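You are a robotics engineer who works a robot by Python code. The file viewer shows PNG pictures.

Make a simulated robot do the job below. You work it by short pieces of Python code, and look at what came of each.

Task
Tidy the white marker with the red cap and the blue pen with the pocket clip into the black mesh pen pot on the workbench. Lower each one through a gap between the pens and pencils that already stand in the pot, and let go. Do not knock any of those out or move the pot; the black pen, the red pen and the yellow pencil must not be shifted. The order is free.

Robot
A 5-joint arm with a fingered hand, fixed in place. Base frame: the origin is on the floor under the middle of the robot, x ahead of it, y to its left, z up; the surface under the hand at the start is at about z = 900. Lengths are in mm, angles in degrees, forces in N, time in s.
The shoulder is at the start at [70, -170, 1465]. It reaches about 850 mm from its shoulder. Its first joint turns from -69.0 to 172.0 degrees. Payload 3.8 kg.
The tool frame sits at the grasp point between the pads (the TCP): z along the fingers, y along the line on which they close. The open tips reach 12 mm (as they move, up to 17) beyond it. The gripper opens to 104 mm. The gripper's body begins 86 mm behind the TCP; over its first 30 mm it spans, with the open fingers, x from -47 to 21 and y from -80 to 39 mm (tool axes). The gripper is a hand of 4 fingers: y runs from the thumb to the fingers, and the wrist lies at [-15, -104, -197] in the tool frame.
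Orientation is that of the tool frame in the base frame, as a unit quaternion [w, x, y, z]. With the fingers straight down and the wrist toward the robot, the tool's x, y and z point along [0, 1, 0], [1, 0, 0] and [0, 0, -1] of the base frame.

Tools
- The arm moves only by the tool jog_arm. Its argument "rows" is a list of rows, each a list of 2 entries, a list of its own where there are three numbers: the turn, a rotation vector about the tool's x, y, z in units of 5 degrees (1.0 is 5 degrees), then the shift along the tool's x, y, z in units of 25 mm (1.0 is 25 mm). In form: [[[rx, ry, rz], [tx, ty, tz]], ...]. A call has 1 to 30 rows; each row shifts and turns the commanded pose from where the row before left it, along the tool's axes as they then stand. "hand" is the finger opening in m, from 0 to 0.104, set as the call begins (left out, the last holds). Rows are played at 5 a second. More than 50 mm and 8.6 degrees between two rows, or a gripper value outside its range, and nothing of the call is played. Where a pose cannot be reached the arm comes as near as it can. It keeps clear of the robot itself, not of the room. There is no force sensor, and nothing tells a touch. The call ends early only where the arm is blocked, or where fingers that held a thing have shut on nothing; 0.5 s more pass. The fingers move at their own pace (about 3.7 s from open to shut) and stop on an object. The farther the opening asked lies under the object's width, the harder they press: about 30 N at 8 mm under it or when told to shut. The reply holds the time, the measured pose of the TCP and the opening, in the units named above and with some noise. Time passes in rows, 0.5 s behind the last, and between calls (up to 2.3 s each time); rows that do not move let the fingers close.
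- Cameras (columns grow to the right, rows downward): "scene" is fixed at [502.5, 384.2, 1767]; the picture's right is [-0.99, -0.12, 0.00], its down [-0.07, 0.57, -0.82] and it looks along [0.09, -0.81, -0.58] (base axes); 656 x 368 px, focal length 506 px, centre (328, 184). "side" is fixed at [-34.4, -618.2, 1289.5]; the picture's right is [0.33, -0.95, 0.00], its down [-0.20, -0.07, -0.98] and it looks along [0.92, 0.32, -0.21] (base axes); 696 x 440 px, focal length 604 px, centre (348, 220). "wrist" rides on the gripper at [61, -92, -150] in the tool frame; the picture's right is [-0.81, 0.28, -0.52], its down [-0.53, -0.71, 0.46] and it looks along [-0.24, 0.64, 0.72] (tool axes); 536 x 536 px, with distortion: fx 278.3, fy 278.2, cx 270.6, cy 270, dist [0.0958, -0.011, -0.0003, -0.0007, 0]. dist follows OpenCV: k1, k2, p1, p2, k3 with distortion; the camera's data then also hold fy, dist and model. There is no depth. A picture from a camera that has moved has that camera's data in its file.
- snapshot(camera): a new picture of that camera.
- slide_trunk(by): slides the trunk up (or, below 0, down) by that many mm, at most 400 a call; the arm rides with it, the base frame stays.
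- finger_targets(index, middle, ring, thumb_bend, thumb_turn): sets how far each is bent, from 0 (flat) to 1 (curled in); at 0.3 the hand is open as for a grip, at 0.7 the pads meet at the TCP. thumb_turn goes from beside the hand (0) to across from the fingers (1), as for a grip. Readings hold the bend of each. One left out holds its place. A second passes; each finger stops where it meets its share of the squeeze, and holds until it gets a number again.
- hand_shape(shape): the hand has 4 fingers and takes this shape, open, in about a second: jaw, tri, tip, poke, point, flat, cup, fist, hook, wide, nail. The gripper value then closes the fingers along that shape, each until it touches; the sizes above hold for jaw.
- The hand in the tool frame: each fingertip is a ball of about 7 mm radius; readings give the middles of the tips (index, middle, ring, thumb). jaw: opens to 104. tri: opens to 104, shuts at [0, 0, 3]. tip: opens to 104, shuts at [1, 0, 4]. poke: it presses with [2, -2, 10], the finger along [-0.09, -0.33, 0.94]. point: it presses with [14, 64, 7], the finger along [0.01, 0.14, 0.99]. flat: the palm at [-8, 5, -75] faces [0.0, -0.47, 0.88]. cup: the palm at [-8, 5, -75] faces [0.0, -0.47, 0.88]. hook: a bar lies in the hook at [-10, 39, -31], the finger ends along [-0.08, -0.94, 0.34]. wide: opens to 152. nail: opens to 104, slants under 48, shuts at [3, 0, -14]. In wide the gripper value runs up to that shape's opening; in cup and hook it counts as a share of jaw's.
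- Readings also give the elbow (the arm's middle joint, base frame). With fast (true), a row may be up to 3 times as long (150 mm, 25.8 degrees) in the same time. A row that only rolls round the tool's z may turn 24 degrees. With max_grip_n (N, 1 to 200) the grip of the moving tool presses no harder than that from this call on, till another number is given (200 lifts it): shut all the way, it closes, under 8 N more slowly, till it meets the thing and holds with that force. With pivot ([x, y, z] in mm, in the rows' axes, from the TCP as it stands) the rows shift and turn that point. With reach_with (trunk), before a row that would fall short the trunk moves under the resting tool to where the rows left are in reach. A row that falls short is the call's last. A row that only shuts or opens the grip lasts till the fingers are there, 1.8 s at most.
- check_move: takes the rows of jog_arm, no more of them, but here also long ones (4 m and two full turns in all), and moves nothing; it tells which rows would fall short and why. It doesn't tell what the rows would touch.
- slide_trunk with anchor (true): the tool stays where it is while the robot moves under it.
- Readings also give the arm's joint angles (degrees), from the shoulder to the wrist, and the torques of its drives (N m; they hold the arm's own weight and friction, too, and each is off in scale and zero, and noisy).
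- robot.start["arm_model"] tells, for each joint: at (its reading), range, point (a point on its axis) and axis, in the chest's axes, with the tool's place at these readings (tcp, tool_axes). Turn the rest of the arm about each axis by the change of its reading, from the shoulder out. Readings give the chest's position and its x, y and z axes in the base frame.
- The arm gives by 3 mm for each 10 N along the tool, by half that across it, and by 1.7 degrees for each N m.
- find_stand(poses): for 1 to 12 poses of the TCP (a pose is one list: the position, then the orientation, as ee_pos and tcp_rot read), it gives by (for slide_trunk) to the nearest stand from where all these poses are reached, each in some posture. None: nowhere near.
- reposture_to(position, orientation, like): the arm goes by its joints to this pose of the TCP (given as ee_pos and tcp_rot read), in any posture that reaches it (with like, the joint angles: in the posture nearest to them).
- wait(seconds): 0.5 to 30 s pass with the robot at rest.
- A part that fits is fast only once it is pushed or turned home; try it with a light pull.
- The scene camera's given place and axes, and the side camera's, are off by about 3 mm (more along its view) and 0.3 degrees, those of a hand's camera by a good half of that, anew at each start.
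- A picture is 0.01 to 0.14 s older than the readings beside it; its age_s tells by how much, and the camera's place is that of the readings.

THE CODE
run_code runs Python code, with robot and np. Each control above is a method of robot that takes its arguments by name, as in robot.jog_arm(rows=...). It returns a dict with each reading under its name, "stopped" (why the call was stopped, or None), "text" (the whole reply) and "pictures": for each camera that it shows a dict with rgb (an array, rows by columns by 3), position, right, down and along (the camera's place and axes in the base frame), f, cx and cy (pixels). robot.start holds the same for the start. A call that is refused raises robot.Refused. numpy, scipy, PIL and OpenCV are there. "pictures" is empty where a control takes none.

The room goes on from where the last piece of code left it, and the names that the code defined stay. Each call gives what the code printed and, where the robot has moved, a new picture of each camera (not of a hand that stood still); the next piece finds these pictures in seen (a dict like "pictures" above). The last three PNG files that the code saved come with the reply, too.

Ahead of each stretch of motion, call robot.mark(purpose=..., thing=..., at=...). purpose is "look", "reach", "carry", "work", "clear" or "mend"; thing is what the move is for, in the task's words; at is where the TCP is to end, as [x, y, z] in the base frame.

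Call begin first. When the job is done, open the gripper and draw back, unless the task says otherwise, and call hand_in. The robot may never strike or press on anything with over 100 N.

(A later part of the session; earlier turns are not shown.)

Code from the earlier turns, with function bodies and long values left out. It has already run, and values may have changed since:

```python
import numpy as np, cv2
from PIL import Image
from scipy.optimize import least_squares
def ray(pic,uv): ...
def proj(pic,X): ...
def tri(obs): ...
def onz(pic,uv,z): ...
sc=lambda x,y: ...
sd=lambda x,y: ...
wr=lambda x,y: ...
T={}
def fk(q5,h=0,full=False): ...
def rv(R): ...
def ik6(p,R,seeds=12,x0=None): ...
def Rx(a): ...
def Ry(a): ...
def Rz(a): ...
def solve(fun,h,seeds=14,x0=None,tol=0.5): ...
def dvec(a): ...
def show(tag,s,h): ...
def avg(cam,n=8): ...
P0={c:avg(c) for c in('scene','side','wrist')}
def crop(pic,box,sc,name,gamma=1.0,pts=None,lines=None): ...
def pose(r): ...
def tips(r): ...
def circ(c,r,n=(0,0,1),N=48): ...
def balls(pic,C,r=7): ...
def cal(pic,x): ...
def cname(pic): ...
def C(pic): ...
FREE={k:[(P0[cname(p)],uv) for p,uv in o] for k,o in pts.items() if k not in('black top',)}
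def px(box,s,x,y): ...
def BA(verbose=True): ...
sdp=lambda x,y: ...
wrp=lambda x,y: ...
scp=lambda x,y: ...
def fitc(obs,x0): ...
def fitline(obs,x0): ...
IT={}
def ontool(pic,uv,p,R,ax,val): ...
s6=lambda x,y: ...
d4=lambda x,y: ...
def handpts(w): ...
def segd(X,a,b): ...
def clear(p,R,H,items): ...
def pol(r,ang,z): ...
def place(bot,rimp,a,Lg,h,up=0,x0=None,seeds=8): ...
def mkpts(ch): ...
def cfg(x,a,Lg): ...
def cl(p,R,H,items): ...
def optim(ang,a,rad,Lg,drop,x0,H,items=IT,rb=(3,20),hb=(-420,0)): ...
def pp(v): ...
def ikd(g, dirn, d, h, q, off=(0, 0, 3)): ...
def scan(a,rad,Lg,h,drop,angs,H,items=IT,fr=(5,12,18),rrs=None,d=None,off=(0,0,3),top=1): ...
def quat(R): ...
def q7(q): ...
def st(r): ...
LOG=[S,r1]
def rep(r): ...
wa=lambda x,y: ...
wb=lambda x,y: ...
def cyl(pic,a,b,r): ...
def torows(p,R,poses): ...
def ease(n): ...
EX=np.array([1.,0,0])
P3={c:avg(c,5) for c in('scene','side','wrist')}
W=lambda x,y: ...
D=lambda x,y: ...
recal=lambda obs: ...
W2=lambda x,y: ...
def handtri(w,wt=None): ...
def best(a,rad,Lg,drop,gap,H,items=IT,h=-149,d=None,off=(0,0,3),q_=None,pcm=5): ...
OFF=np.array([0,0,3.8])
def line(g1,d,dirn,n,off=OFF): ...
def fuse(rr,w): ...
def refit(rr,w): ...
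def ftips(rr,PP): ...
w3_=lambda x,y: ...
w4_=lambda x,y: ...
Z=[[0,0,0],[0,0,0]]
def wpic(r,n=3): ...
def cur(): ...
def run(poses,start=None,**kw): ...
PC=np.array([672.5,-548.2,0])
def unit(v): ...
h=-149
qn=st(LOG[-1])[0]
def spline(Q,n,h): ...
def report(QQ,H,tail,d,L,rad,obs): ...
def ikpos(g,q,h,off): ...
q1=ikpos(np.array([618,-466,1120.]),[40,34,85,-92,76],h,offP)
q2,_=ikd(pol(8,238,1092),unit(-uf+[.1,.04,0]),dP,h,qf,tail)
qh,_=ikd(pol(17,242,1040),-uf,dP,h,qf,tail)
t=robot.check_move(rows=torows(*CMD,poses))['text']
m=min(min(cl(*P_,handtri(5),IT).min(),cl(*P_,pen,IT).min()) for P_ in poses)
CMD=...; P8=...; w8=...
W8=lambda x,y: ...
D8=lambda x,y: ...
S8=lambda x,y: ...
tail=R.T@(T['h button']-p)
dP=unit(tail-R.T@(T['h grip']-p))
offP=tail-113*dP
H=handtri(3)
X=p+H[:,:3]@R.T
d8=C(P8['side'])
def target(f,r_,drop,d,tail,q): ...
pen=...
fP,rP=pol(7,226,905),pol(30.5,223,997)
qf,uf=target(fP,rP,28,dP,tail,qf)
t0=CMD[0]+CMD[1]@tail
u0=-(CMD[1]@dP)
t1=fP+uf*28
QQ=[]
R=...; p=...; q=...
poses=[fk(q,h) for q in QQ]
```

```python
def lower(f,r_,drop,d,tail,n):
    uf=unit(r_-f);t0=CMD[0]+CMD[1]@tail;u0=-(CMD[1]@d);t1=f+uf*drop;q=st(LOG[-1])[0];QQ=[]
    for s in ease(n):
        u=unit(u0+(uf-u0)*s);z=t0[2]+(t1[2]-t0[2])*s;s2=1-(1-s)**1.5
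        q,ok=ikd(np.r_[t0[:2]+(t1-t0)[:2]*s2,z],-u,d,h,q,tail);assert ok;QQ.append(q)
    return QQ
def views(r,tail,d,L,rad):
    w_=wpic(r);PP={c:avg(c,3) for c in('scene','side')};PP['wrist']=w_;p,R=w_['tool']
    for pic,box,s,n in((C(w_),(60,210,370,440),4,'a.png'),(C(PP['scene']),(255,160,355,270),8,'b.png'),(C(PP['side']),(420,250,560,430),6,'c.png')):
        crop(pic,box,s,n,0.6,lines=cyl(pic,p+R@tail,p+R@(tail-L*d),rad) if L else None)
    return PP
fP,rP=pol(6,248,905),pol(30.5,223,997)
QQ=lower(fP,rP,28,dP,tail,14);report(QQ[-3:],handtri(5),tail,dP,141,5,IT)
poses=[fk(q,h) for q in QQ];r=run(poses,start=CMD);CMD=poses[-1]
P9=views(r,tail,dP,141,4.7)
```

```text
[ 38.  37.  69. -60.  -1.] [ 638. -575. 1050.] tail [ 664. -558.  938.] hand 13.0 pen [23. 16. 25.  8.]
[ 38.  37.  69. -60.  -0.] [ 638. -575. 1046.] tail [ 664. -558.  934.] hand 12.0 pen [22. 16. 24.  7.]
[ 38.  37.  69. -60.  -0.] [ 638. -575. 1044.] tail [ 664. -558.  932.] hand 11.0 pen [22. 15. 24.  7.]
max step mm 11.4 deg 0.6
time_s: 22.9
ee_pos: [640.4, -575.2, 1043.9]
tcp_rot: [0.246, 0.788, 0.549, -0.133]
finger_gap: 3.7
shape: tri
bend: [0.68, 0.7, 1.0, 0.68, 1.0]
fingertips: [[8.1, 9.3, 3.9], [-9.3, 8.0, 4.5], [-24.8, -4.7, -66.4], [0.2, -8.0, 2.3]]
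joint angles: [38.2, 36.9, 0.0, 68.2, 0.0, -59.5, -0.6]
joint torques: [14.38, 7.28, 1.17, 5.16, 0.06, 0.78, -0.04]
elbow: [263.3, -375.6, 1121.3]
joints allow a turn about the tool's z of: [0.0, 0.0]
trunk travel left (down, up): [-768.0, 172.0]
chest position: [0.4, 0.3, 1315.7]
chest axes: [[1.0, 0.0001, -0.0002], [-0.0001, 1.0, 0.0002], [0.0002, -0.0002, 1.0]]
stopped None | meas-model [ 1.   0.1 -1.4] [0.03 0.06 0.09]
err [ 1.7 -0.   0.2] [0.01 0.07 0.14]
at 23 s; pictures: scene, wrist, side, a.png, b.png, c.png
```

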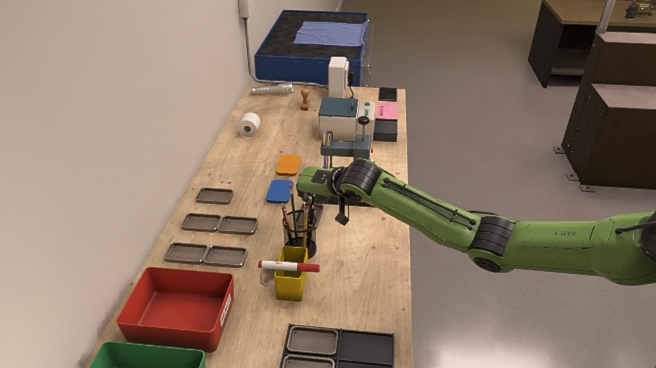

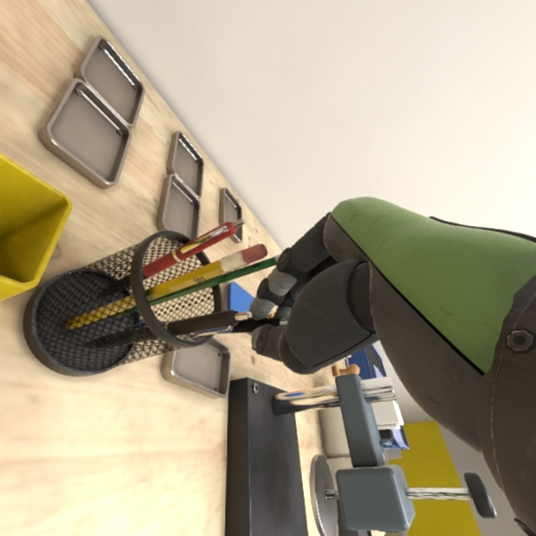

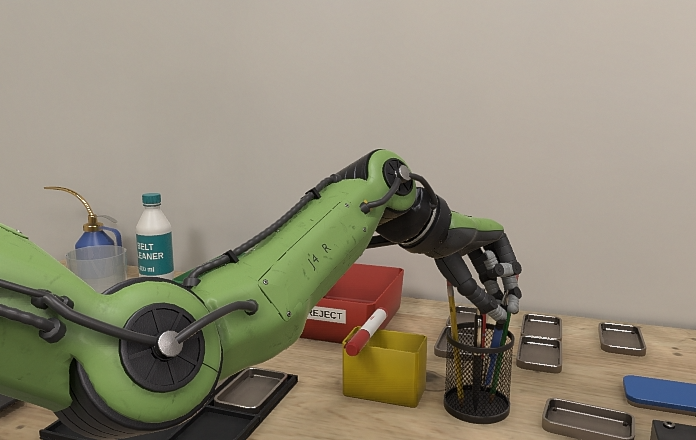

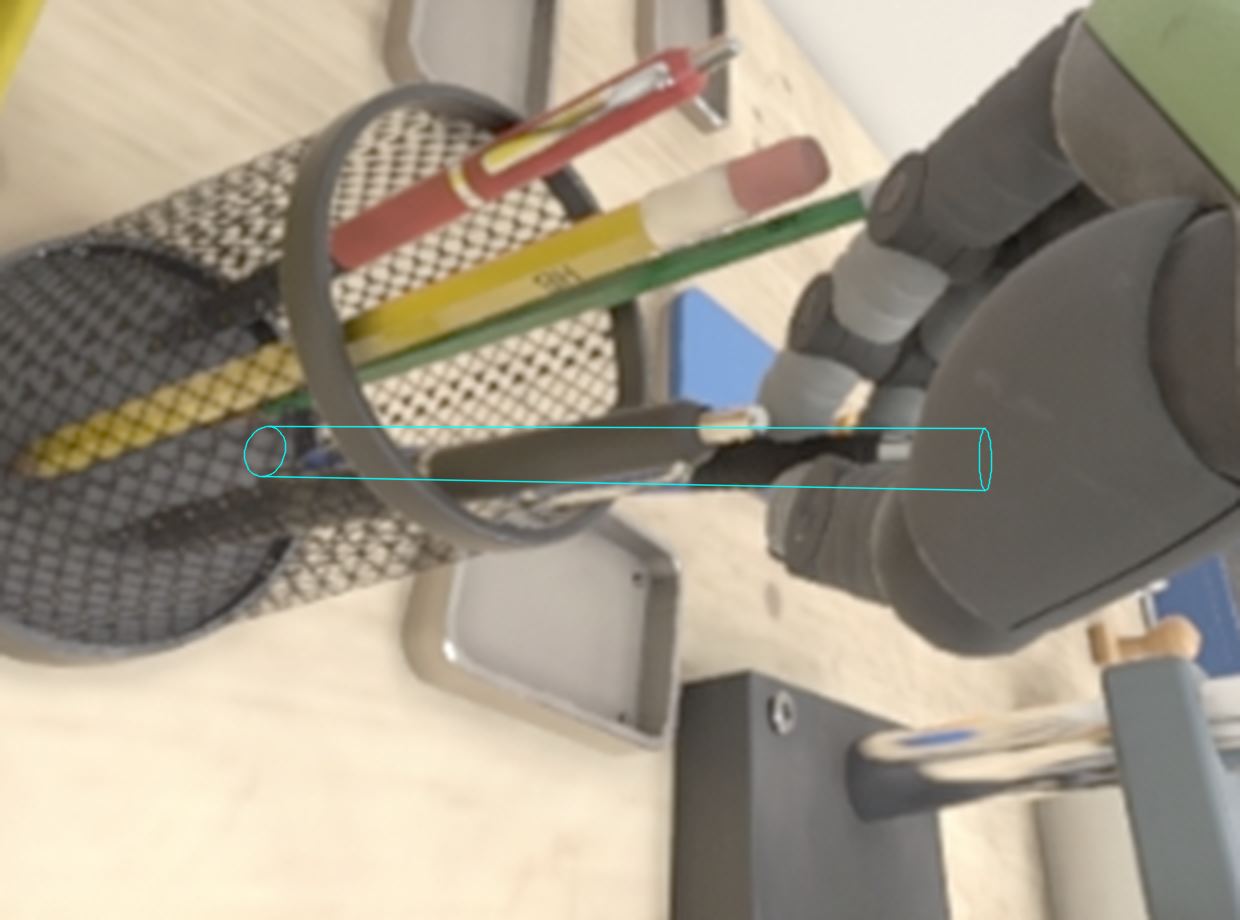

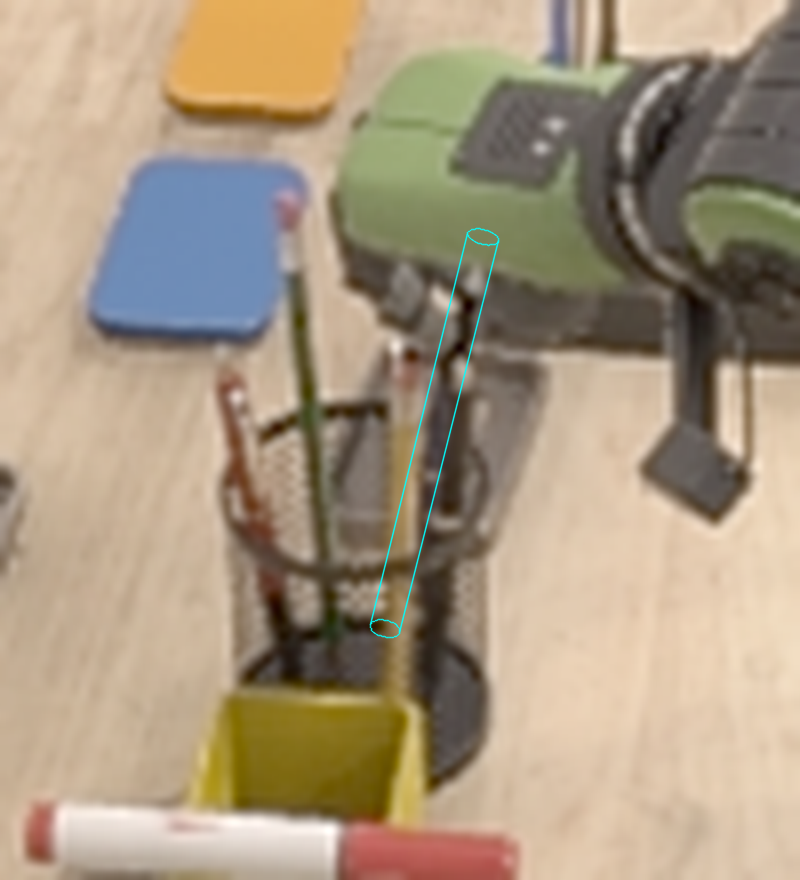

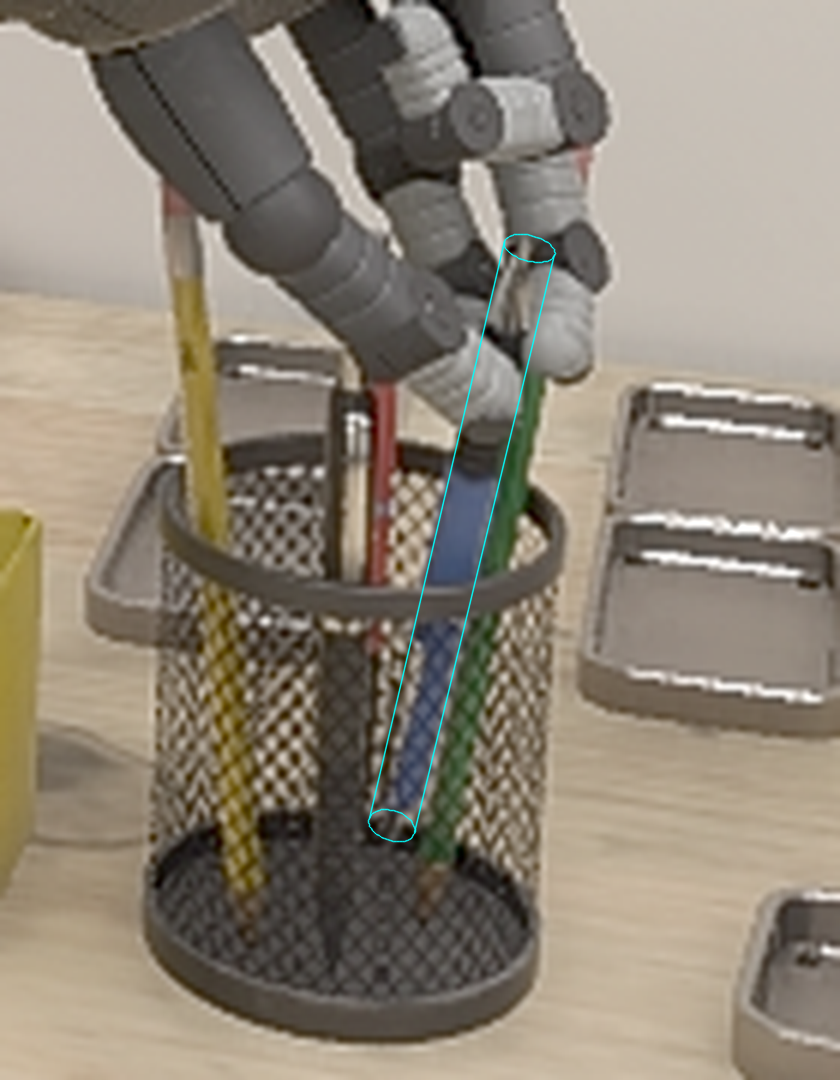

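```python
print((P9['wrist']['tool'][0]-CMD[0]).round(1))
q=st(LOG[-1])[0];QQ=[];uf=unit(rP-fP)
for s in ease(5):
    q,_=target(fP+[-.7*s,0,0],rP+[-.7*s,0,0],28-21*s,dP,tail,q);QQ.append(q)
poses=[fk(q,h) for q in QQ];c=cl(poses[-1][0]+[1.3,0,0],poses[-1][1],handtri(14),IT);print(c.round(1))
if c.min()>6:
    r=run(poses,start=CMD);CMD=poses[-1]
    robot.mark(purpose='clear',thing='blue pen with the pocket clip',at=(CMD[0]+uf*70).round().tolist())
    r=robot.jog_arm(rows=[Z],hand=0.014);rep(r)
    P10=views(r,tail,dP,141,4.7)
```

```text
[1.7 0.  0.1]
[11.   8.9 23.6  8.8]
max step mm 6.2 deg 0.5
time_s: 24.2
ee_pos: [643.1, -572.3, 1024.4]
tcp_rot: [0.25, 0.781, 0.557, -0.128]
finger_gap: 3.7
shape: tri
bend: [0.68, 0.7, 1.0, 0.68, 1.0]
fingertips: [[8.1, 9.3, 3.9], [-9.3, 8.0, 4.5], [-24.8, -4.7, -66.4], [-1.7, -7.7, 2.0]]
joint angles: [36.8, 36.1, 0.0, 66.5, 0.0, -55.7, -0.7]
joint torques: [14.29, 7.84, 1.47, 5.71, 0.09, 0.81, -0.07]
elbow: [257.2, -366.0, 1111.8]
joints allow a turn about the tool's z of: [0.0, 0.0]
trunk travel left (down, up): [-768.0, 172.0]
chest position: [0.3, 0.3, 1315.7]
chest axes: [[1.0, 0.0, -0.0001], [0.0, 1.0, 0.0002], [0.0001, -0.0002, 1.0]]
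stopped None | meas-model [ 0.3 -0.6 -0.3] [ 0.1  -0.08 -0.08]
err [ 1.1 -0.1  0.4] [ 0.23  0.06 -0.12]
time_s: 25.5
ee_pos: [643.2, -572.2, 1024.7]
tcp_rot: [0.25, 0.781, 0.557, -0.128]
finger_gap: 13.5
shape: tri
bend: [0.64, 0.65, 0.97, 0.64, 1.0]
fingertips: [[9.3, 14.2, 4.6], [-9.8, 14.4, 4.1], [-25.1, -5.2, -57.7], [0.5, -14.4, 2.0]]
joint angles: [36.8, 36.1, 0.0, 66.5, 0.0, -55.7, -0.7]
joint torques: [13.38, 8.22, 0.89, 5.6, 0.06, 0.81, 0.03]
elbow: [257.2, -366.0, 1111.8]
joints allow a turn about the tool's z of: [0.0, 0.0]
trunk travel left (down, up): [-768.0, 172.0]
chest position: [0.3, 0.2, 1315.7]
chest axes: [[1.0, 0.0, 0.0], [0.0, 1.0, 0.0003], [0.0, -0.0003, 1.0]]
stopped None | meas-model [ 0.4 -0.5  0. ] [ 0.1  -0.08 -0.08]
at 26 s; pictures: scene, wrist, side, a.png, b.png, c.png
```

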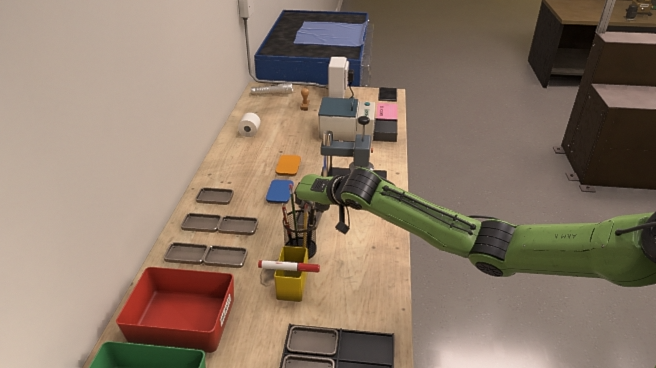

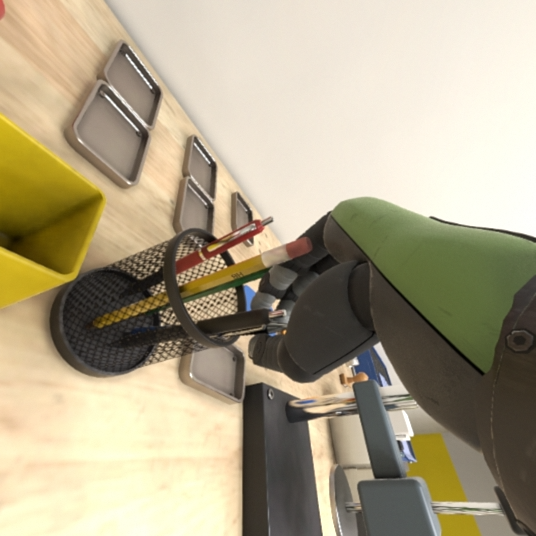

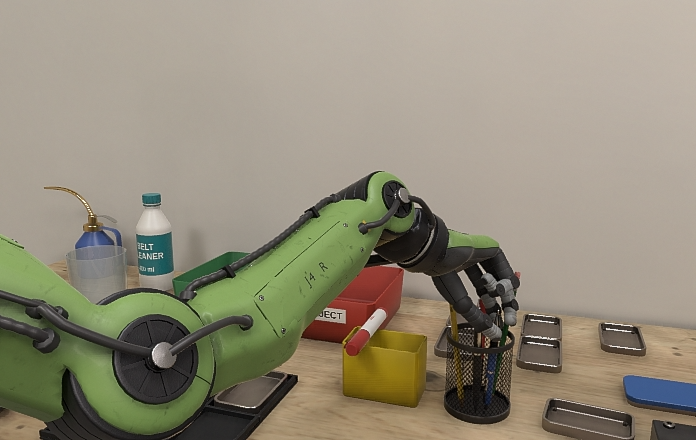

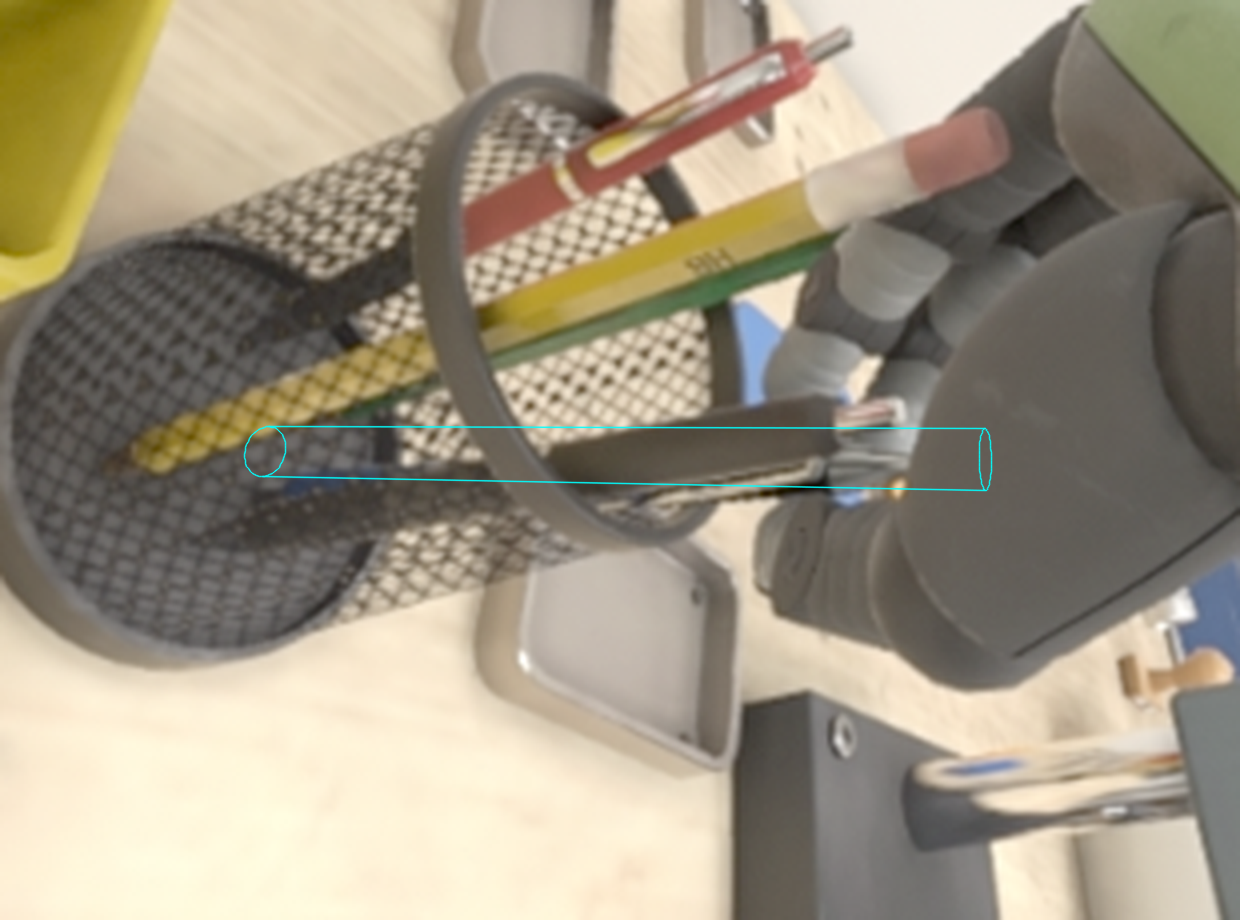

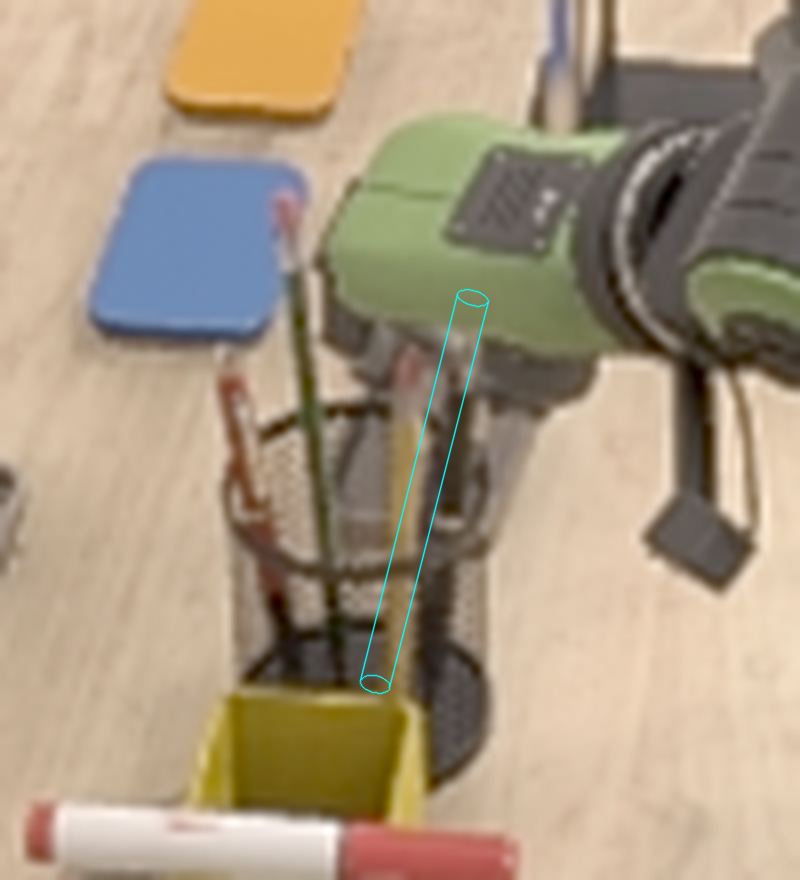

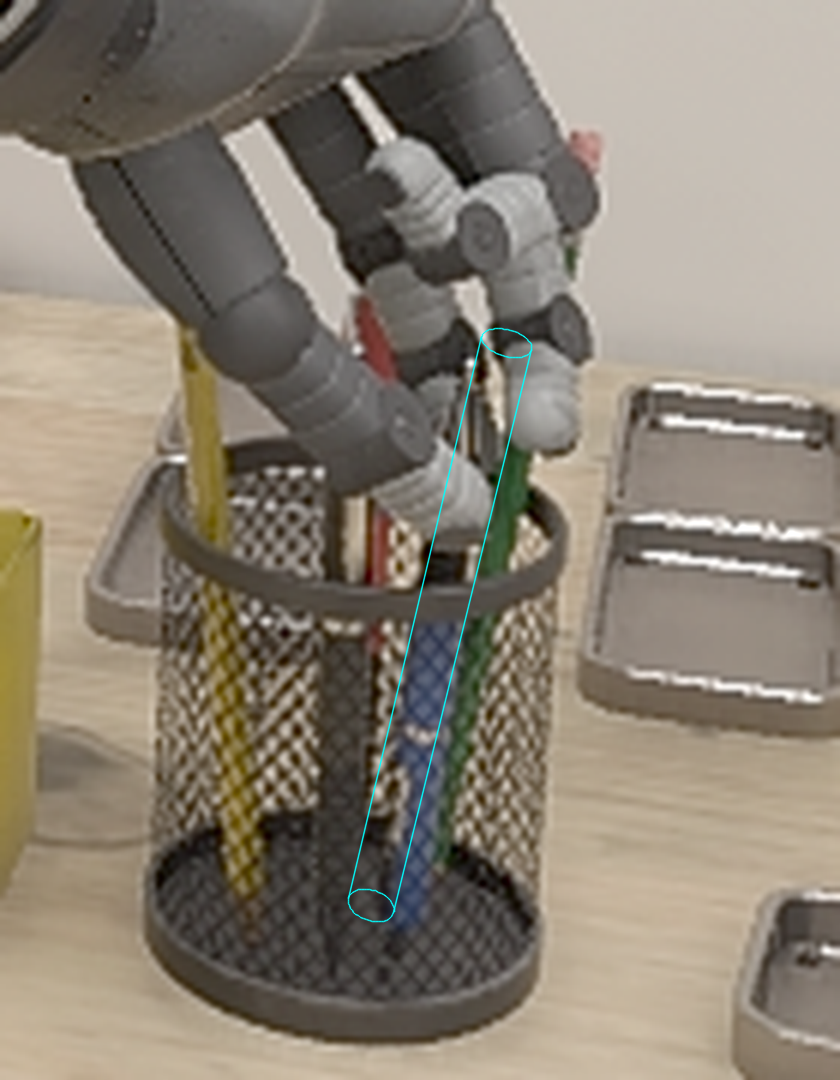

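```python
g0=CMD[0]+CMD[1]@offP;q=st(LOG[-1])[0];QQ=[];ur=unit([-.17,-.13,.98])
for s in ease(8):
    q,ok=ikd(g0+ur*75*s,-uf,dP,h,q,offP);assert ok;QQ.append(q)
poses=[fk(q,h) for q in QQ];c=np.array([cl(P_[0]+[1.2,0,0],P_[1],handtri(14),IT) for P_ in poses]);print(c.round(1))
if c.min()>6:
    r=run(poses,start=CMD);CMD=poses[-1]
    P11=views(r,tail,dP,0,4.7)
    crop(P11['wrist'],(0,220,260,400),5,'a.png',0.6)
```

```text
[[14.1  9.5 25.4  9.1]
 [22.6 11.  30.6  9.9]
 [33.2 16.1 38.2 12.6]
 [41.9 23.4 47.4 19.2]
 [49.  27.4 57.  28.1]
 [55.3 33.  66.3 37.6]
 [59.2 38.4 73.1 45. ]
 [60.7 40.6 75.7 47.8]]
max step mm 13.8 deg 1.0
time_s: 27.6
ee_pos: [631.3, -582.2, 1097.6]
tcp_rot: [0.235, 0.806, 0.525, -0.14]
finger_gap: 14.5
shape: tri
bend: [0.64, 0.65, 0.95, 0.64, 1.0]
fingertips: [[9.3, 14.2, 4.6], [-9.8, 14.4, 4.1], [-25.4, -6.8, -55.2], [-1.4, -15.6, 2.1]]
joint angles: [42.5, 38.6, 0.0, 71.6, 0.0, -68.6, -1.0]
joint torques: [14.29, 6.9, 0.66, 5.19, 0.09, 0.75, 0.0]
elbow: [272.2, -381.1, 1140.9]
joints allow a turn about the tool's z of: [0.0, 0.0]
trunk travel left (down, up): [-768.0, 172.0]
chest position: [0.3, 0.3, 1315.7]
chest axes: [[1.0, 0.0, -0.0001], [0.0, 1.0, 0.0003], [0.0001, -0.0003, 1.0]]
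stopped None | meas-model [ 1.2 -0.4  0.2] [-0.   -0.02 -0.03]
err [ 1.4 -0.5  0.1] [-0.05 -0.1   0.08]
at 28 s; pictures: scene, wrist, side, b.png, c.png, a.png
```

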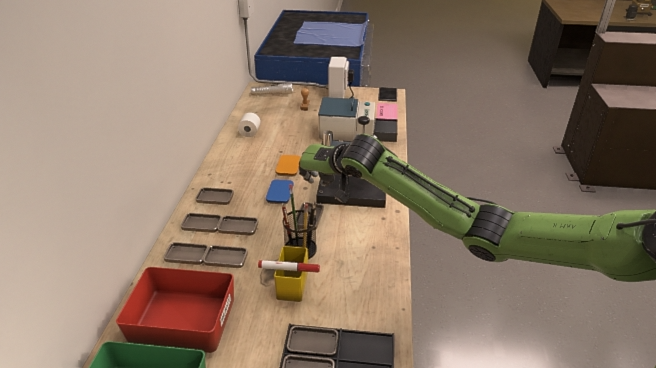

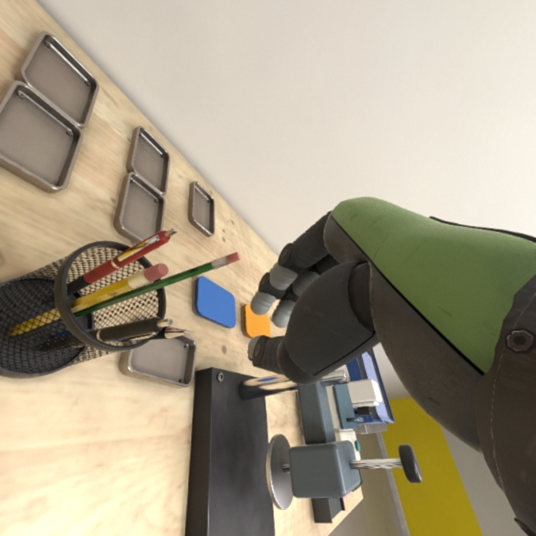

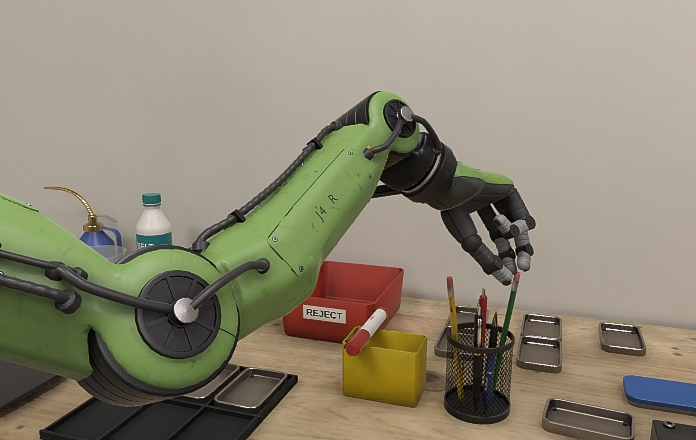

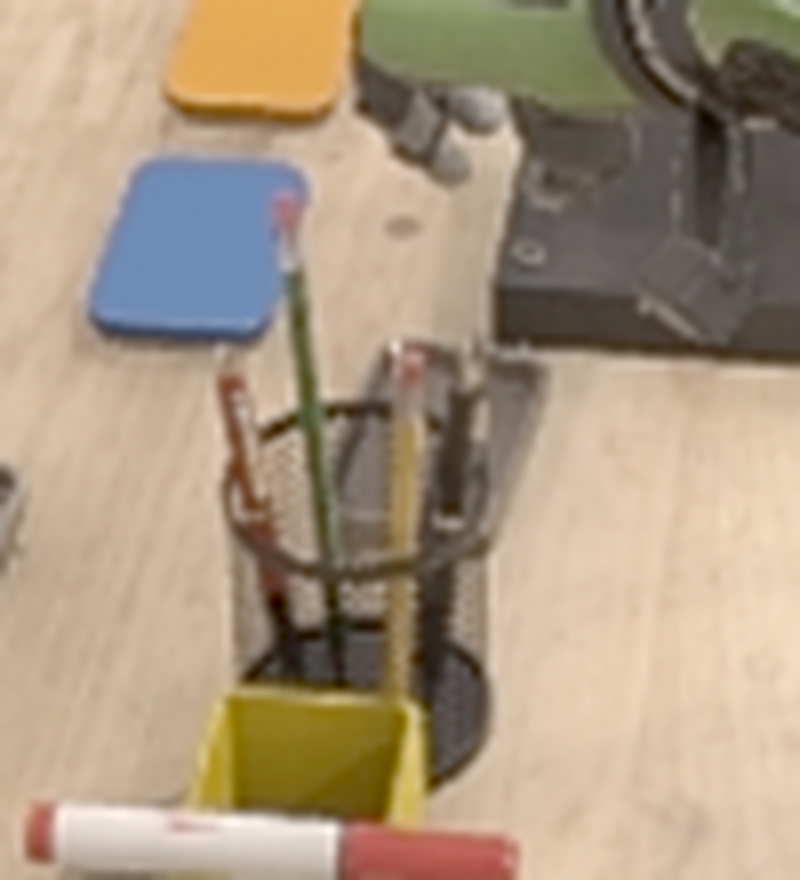

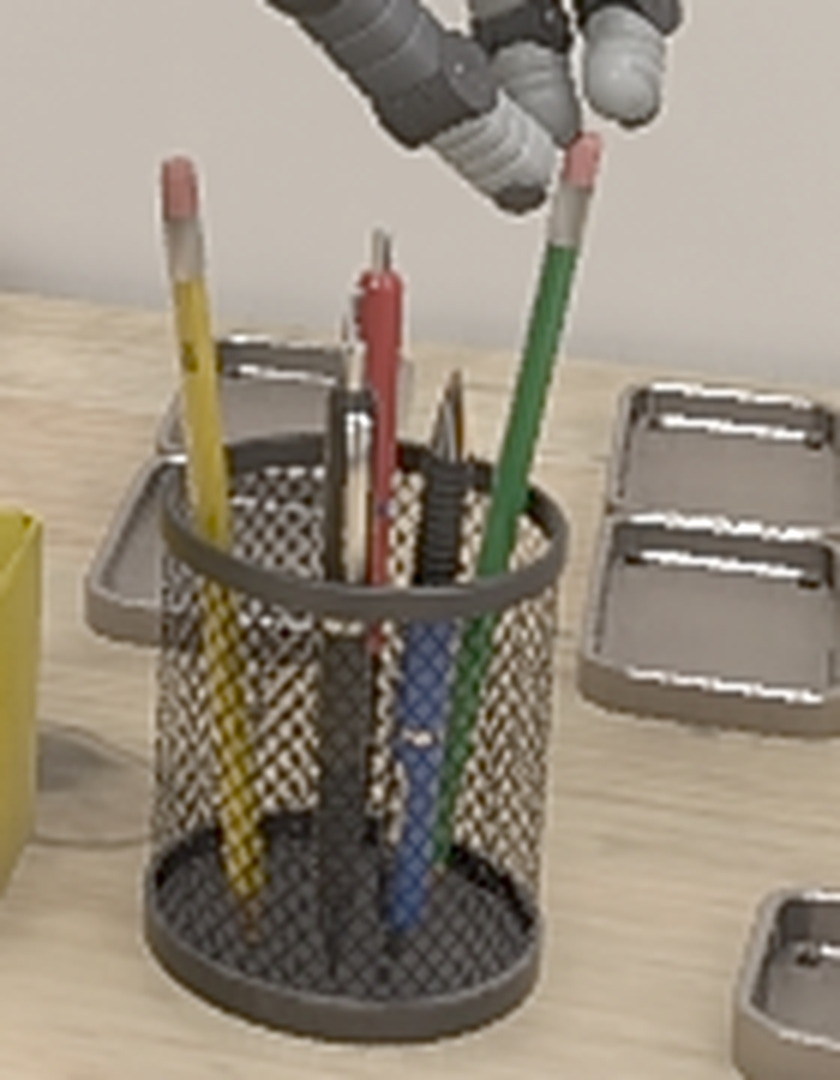

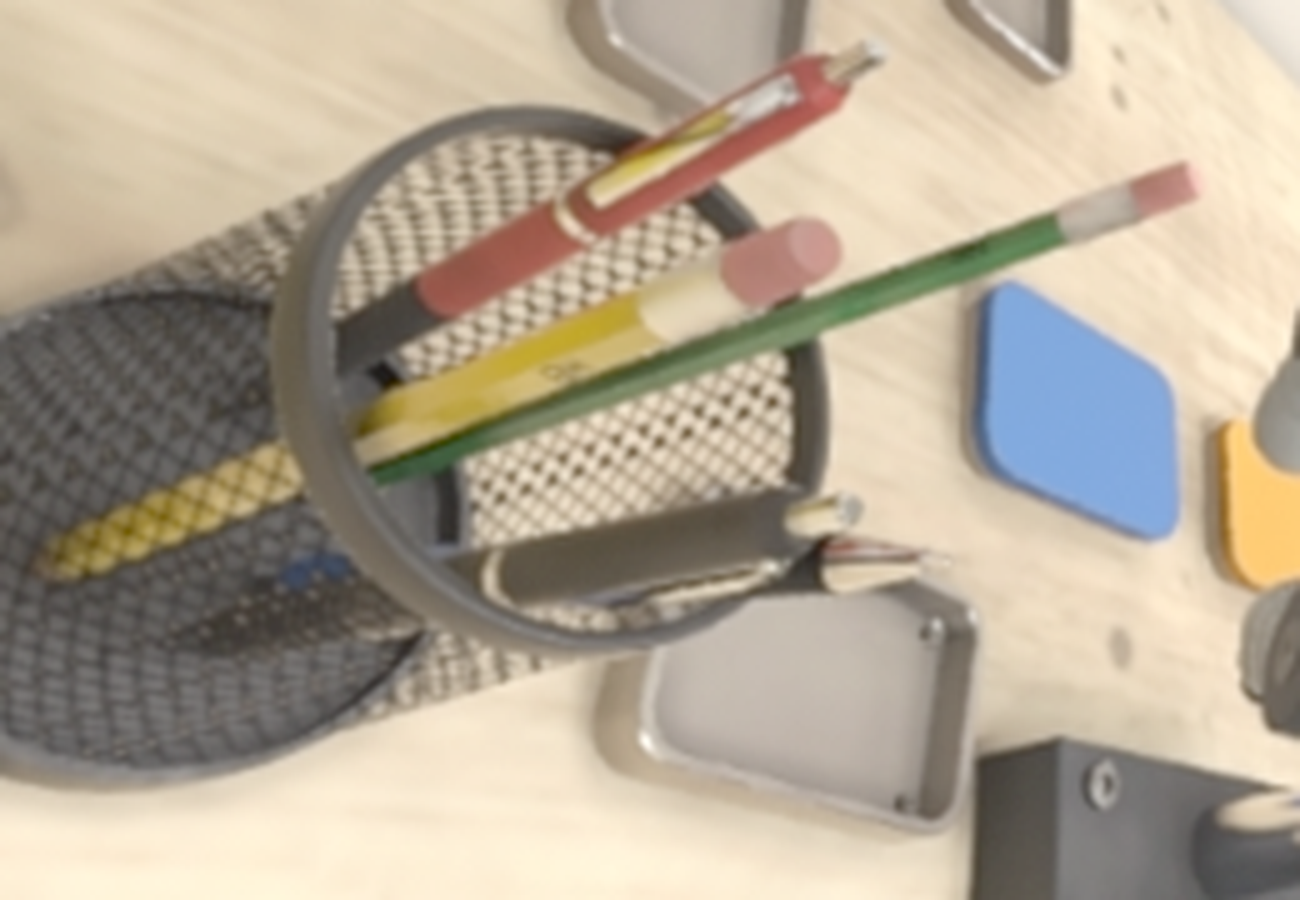

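```python
W=lambda x,y:(C(P11['wrist']),px((0,220),5,x,y));D=lambda x,y:(C(P11['side']),px((420,250),6,x,y))
bt,e=tri([W(950,560),D(458,368)]);bb,e2=tri([W(282,580),D(403,925)]);print(bt,pp(bt),e,bb,pp(bb),e2)
for k,a,b in(('yellow',(812,250),(178,160)),('red',(876,52),(381,233)),('green',(1195,180),(588,135)),('black',(853,508),(350,325))):
    X,e=tri([W(*a),D(*b)]);print(k,X.round(1),T[k+' top'].round(1),e)
IT['blue']=(bb-unit(bt-bb)*5,bt-unit(bt-bb)*5,5)
for a in(50,56,62,70,80):
    d=unit(dvec(a)+[0,-.06,0]);print(a,[best(0,9,119,dr,62,handtri(22),d=d,off=OFF,pcm=4.5)[1] for dr in(12,22,32)])
```

```text
[ 635.81488959 -569.24047266 1043.39697693] (r42,210°) [[-0.5, 0.2], [0.2, -0.2]] [ 663.63274758 -561.12162881  910.93759557] (r16,236°) [[1.0, -0.2], [-0.4, 0.3]]
yellow [ 647.  -512.8 1075. ] [ 648.3 -511.7 1074.9] [[0.7, -0.2], [-0.1, 0.2]]
red [ 707.9 -546.5 1044.7] [ 708.8 -546.1 1045. ] [[-0.5, 0.1], [0.2, -0.2]]
green [ 696.3 -587.5 1073.5] [ 695.5 -584.7 1074.4] [[-0.4, 0.2], [0.2, -0.2]]
black [ 636.6 -548.  1048.3] [ 637.7 -547.4 1046.3] [[1.4, -0.5], [-0.4, 0.6]]
50 ['  3.0 (r6,71°)(r27,40°) [ 3. 39.  9. 30. 44.]', '  5.4 (r6,71°)(r26,40°) [ 5. 41. 11. 34. 48.]', '  9.4 (r6,71°)(r26,40°) [ 9. 43. 17. 39. 52.]']
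56 ['  4.7 (r6,71°)(r27,40°) [ 5. 40.  8. 31. 44.]', '  7.4 (r6,71°)(r26,40°) [ 7. 42. 10. 35. 49.]', ' 11.4 (r6,71°)(r26,40°) [11. 44. 15. 39. 53.]']
62 ['  6.1 (r6,71°)(r27,40°) [ 6. 41.  6. 32. 45.]', '  8.3 (r6,73°)(r27,42°) [ 8. 44.  8. 35. 49.]', ' 12.8 (r6,71°)(r26,40°) [13. 45. 13. 40. 53.]']
70 ['  5.0 (r6,80°)(r27,49°) [ 5. 43.  5. 32. 47.]', '  7.2 (r6,81°)(r26,50°) [ 7. 46.  7. 35. 51.]', ' 11.9 (r5,61°)(r26,44°) [12. 48. 12. 40. 55.]']
80 ['  3.7 (r6,91°)(r27,60°) [ 4. 39.  4. 34. 50.]', '  5.8 (r6,91°)(r26,60°) [ 6. 43.  6. 37. 54.]', '  9.8 (r5,53°)(r27,50°) [10. 45. 10. 41. 58.]']
at 28 s; pictures: none, as the robot has not moved
```

```python
def strip(L,box,s,name,g=.6):
    Image.fromarray(np.hstack([cv2.resize((255*(x['rgb'][box[1]:box[3],box[0]:box[2]]/255.)**g).astype(np.uint8),None,fx=s,fy=s,interpolation=cv2.INTER_CUBIC) for x in L])).save(name)
def dif(a,b): return {'rgb':np.clip(128+1.5*(a['rgb'].astype(float)-b['rgb']),0,255).astype(np.uint8)}
strip([dif(x['side'],P0['side']) for x in(P3,P8,P9,P11)],(435,262,530,430),4,'a.png',1)
strip([dif(x['scene'],P0['scene']) for x in(P3,P8,P9,P11)],(272,172,328,262),7,'b.png',1)
```

```text
at 28 s; pictures: a.png, b.png
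```

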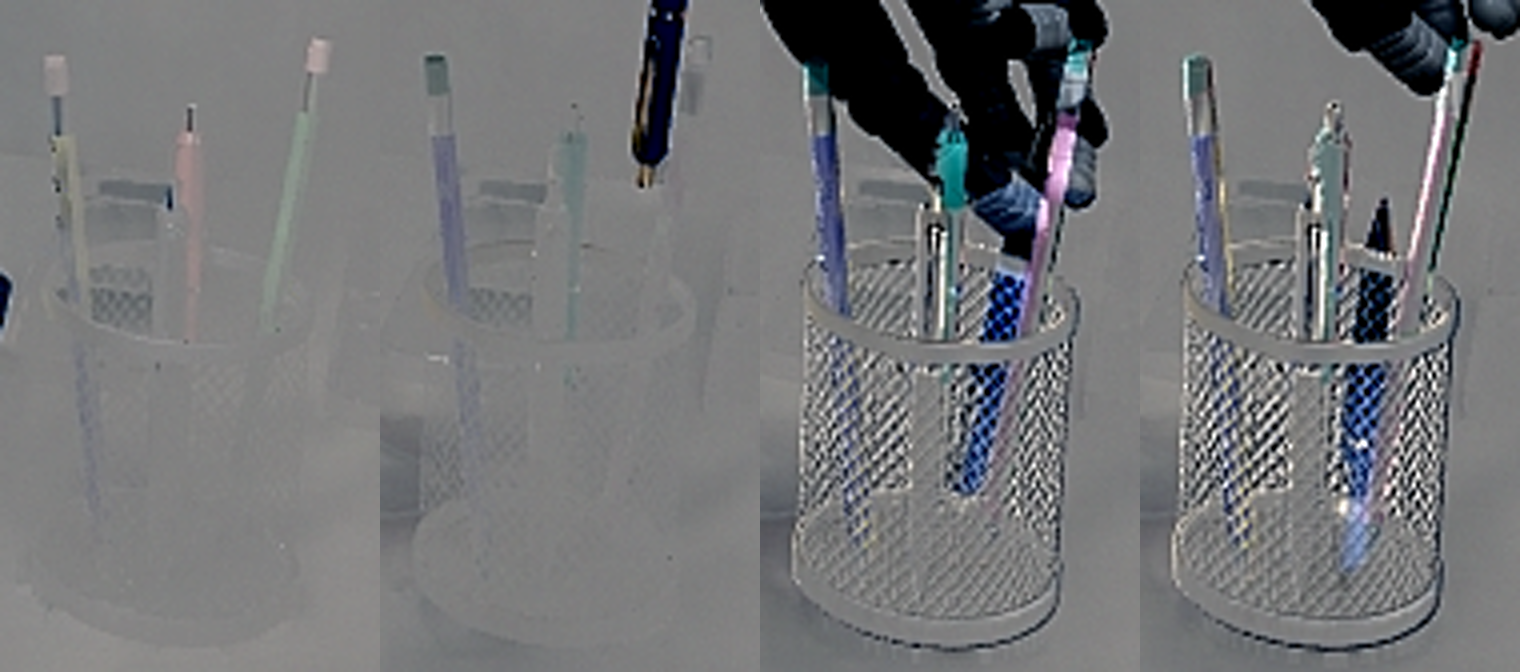

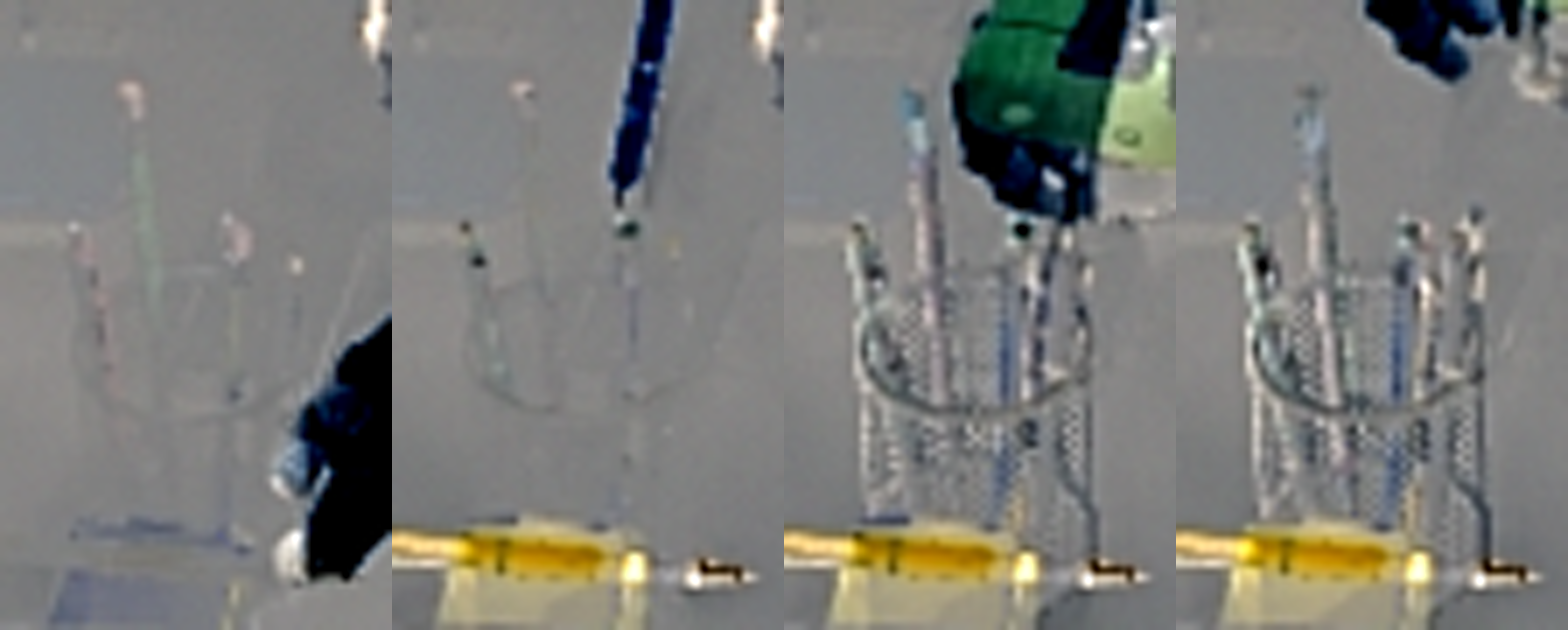

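```python
sh=np.array([-1,-.6,0]);PC=PC+sh
for k in('yellow','red','black','green'): IT[k]=(IT[k][0]+sh,IT[k][1]+sh+([1,-2,0] if k=='green' else 0),IT[k][2])
for k,(a,b,rr) in IT.items(): x=a+(b-a)*(997-a[2])/(b[2]-a[2]);print(k,pp(x),round(np.linalg.norm((x-PC)[:2])+rr,1))
print(T['marker cap end'],T['marker tail'])
AM_=52;GM=np.array([619.8,-405.3,985.9]);OFFM=np.array([0,-.6,3.8])
qn=st(LOG[-1])[0]
qg,ok=ikd(GM,EX,dvec(AM_),h,np.array([18,29,95,-74,113.]),OFFM)
qp,ok=ikd(GM+[-18,-4,32],EX,dvec(AM_),h,qg,OFFM)
q1=ikpos(np.array([592,-485,1098.]),qn*.45+qp*.55+[0,0,0,-6,0],h,OFFM)
QQ=spline([qn,q1,qp,qg],25,h)
OBS=dict(IT);OBS['marker']=(T['marker cap end']+[5,0,0],T['marker tail'],9.7);OBS['binedge']=(T['bin c1'],T['bin c4'],1)
poses=[fk(q,h) for q in QQ]
for q,P_ in zip(QQ,poses): print(q.round(),P_[0].round(),cl(*P_,handtri(35),OBS).round())
```

```text
yellow (r33,124°) 37.5
green (r34,303°) 37.9
red (r32,2°) 36.7
black (r30,180°) 35.0
blue (r31,214°) 36.3
[ 605.63150738 -405.46299274  986.28951782] [ 739.30150665 -405.04347349  985.67711061]
[ 42.  39.  73. -69.   1.] [ 629. -580. 1098.] [ 62.  37.  73.  48.  46. 170. 143.]
[ 40.  39.  75. -70.   5.] [ 625. -576. 1099.] [ 61.  42.  75.  48.  48. 172. 141.]
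[ 38.  40.  79. -71.  11.] [ 621. -569. 1101.] [ 57.  48.  79.  49.  51. 167. 138.]
[ 36.  41.  83. -72.  19.] [ 616. -560. 1104.] [ 53.  57.  83.  51.  56. 160. 134.]
[ 33.  41.  86. -73.  25.] [ 612. -550. 1105.] [ 48.  65.  87.  54.  59. 153. 131.]
[ 31.  42.  90. -74.  32.] [ 607. -540. 1106.] [ 44.  74.  92.  57.  64. 145. 128.]
[ 29.  43.  93. -75.  39.] [ 603. -529. 1107.] [ 41.  83.  97.  60.  69. 136. 125.]
[ 27.  43.  96. -76.  45.] [ 600. -518. 1106.] [ 40.  92. 102.  63.  73. 127. 123.]
[ 25.  43.  99. -77.  52.] [ 596. -507. 1105.] [ 40. 101. 107.  67.  77. 119. 121.]
[ 24.  43. 101. -78.  58.] [ 593. -496. 1104.] [ 41. 109. 112.  69.  81. 111. 120.]
[ 22.  43. 103. -79.  64.] [ 591. -485. 1102.] [ 44. 118. 117.  72.  86. 104. 119.]
[ 21.  43. 105. -80.  70.] [ 588. -474. 1099.] [ 48. 126. 122.  76.  91.  97. 118.]
[ 19.  42. 107. -81.  76.] [ 586. -464. 1095.] [ 52. 133. 127.  80.  96.  91. 117.]
[ 18.  42. 108. -81.  82.] [ 583. -455. 1091.] [ 57. 139. 131.  85. 101.  86. 115.]
[ 17.  41. 110. -82.  88.] [ 582. -446. 1086.] [ 62. 146. 136.  89. 105.  81. 112.]
[ 16.  41. 110. -82.  94.] [ 581. -438. 1081.] [ 66. 152. 139.  92. 109.  76. 109.]
[ 15.  40. 111. -82. 100.] [ 580. -431. 1074.] [ 71. 157. 142.  95. 112.  71. 104.]
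[ 15.  39. 111. -82. 105.] [ 581. -425. 1066.] [ 74. 160. 144.  97. 115.  65.  96.]
[ 14.  37. 110. -81. 110.] [ 583. -419. 1057.] [ 77. 162. 145. 100. 117.  58.  86.]
[ 14.  36. 109. -80. 114.] [ 587. -415. 1045.] [ 79. 161. 144. 101. 118.  47.  74.]
[ 14.  34. 106. -79. 117.] [ 593. -412. 1032.] [ 80. 158. 141. 100. 117.  32.  60.]
[ 14.  32. 103. -76. 118.] [ 601. -410. 1016.] [ 79. 152. 136.  97. 115.  17.  44.]
[ 15.  31. 100. -74. 118.] [ 609. -408. 1002.] [ 77. 147. 130.  95. 114.   9.  28.]
[ 16.  30.  98. -72. 118.] [ 614. -407.  993.] [ 76. 144. 127.  94. 113.   9.  18.]
[ 16.  30.  97. -71. 118.] [ 617. -407.  988.] [ 76. 143. 125.  94. 112.   8.  13.]
at 28 s; pictures: none, as the robot has not moved
```

```python
robot.mark(purpose='reach',thing='white marker with the red cap',at=GM.tolist())
CMD=(CMD[0]+[.8,-.2,.1],CMD[1])
r=run(poses,start=CMD,hand=0.035);CMD=poses[-1]
w12=wpic(r);w=C(w12);p,R=w12['tool'];print((p-CMD[0]).round(1))
a,b=[R.T@(T[k]-p) for k in('marker cap end','marker tail')];print(a.round(1),(a+(b-a)*(0-a[0])/(b[0]-a[0])).round(1))
crop(w,(70,230,380,460),4,'a.png',0.6,lines=balls(w,ftips(r,{'wrist':w12}))+cyl(w,T['marker cap end'],T['marker tail'],9.6))
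```

```text
max step mm 17.7 deg 5.6
time_s: 33.0
ee_pos: [618.0, -406.4, 987.5]
tcp_rot: [-0.123, 0.89, -0.06, 0.435]
finger_gap: 36.9
shape: tri
bend: [0.57, 0.57, 0.95, 0.55, 1.0]
fingertips: [[8.8, 24.5, 3.6], [-8.2, 23.4, 3.6], [-25.4, -6.8, -55.2], [0.5, -26.5, 1.5]]
joint angles: [16.0, 29.5, 0.0, 96.7, 0.0, -71.1, 117.6]
joint torques: [10.67, 6.44, 1.14, 5.37, 0.13, 0.7, -0.16]
elbow: [179.7, -337.1, 1039.5]
joints allow a turn about the tool's z of: [0.0, 0.0]
trunk travel left (down, up): [-768.0, 172.0]
chest position: [0.2, 0.4, 1315.7]
chest axes: [[1.0, 0.0, 0.0], [0.0, 1.0, 0.0002], [0.0, -0.0002, 1.0]]
stopped None | meas-model [-0.  -1.3 -0.6] [-0.1   0.08 -0.07]
err [ 1.2  0.7 -0.2] [ 0.16 -0.13  0.02]
[ 1.1  0.8 -0.3]
[-8.7  0.2 -8.8] [0.  0.2 2.5]
at 33 s; pictures: scene, wrist, side, a.png
```

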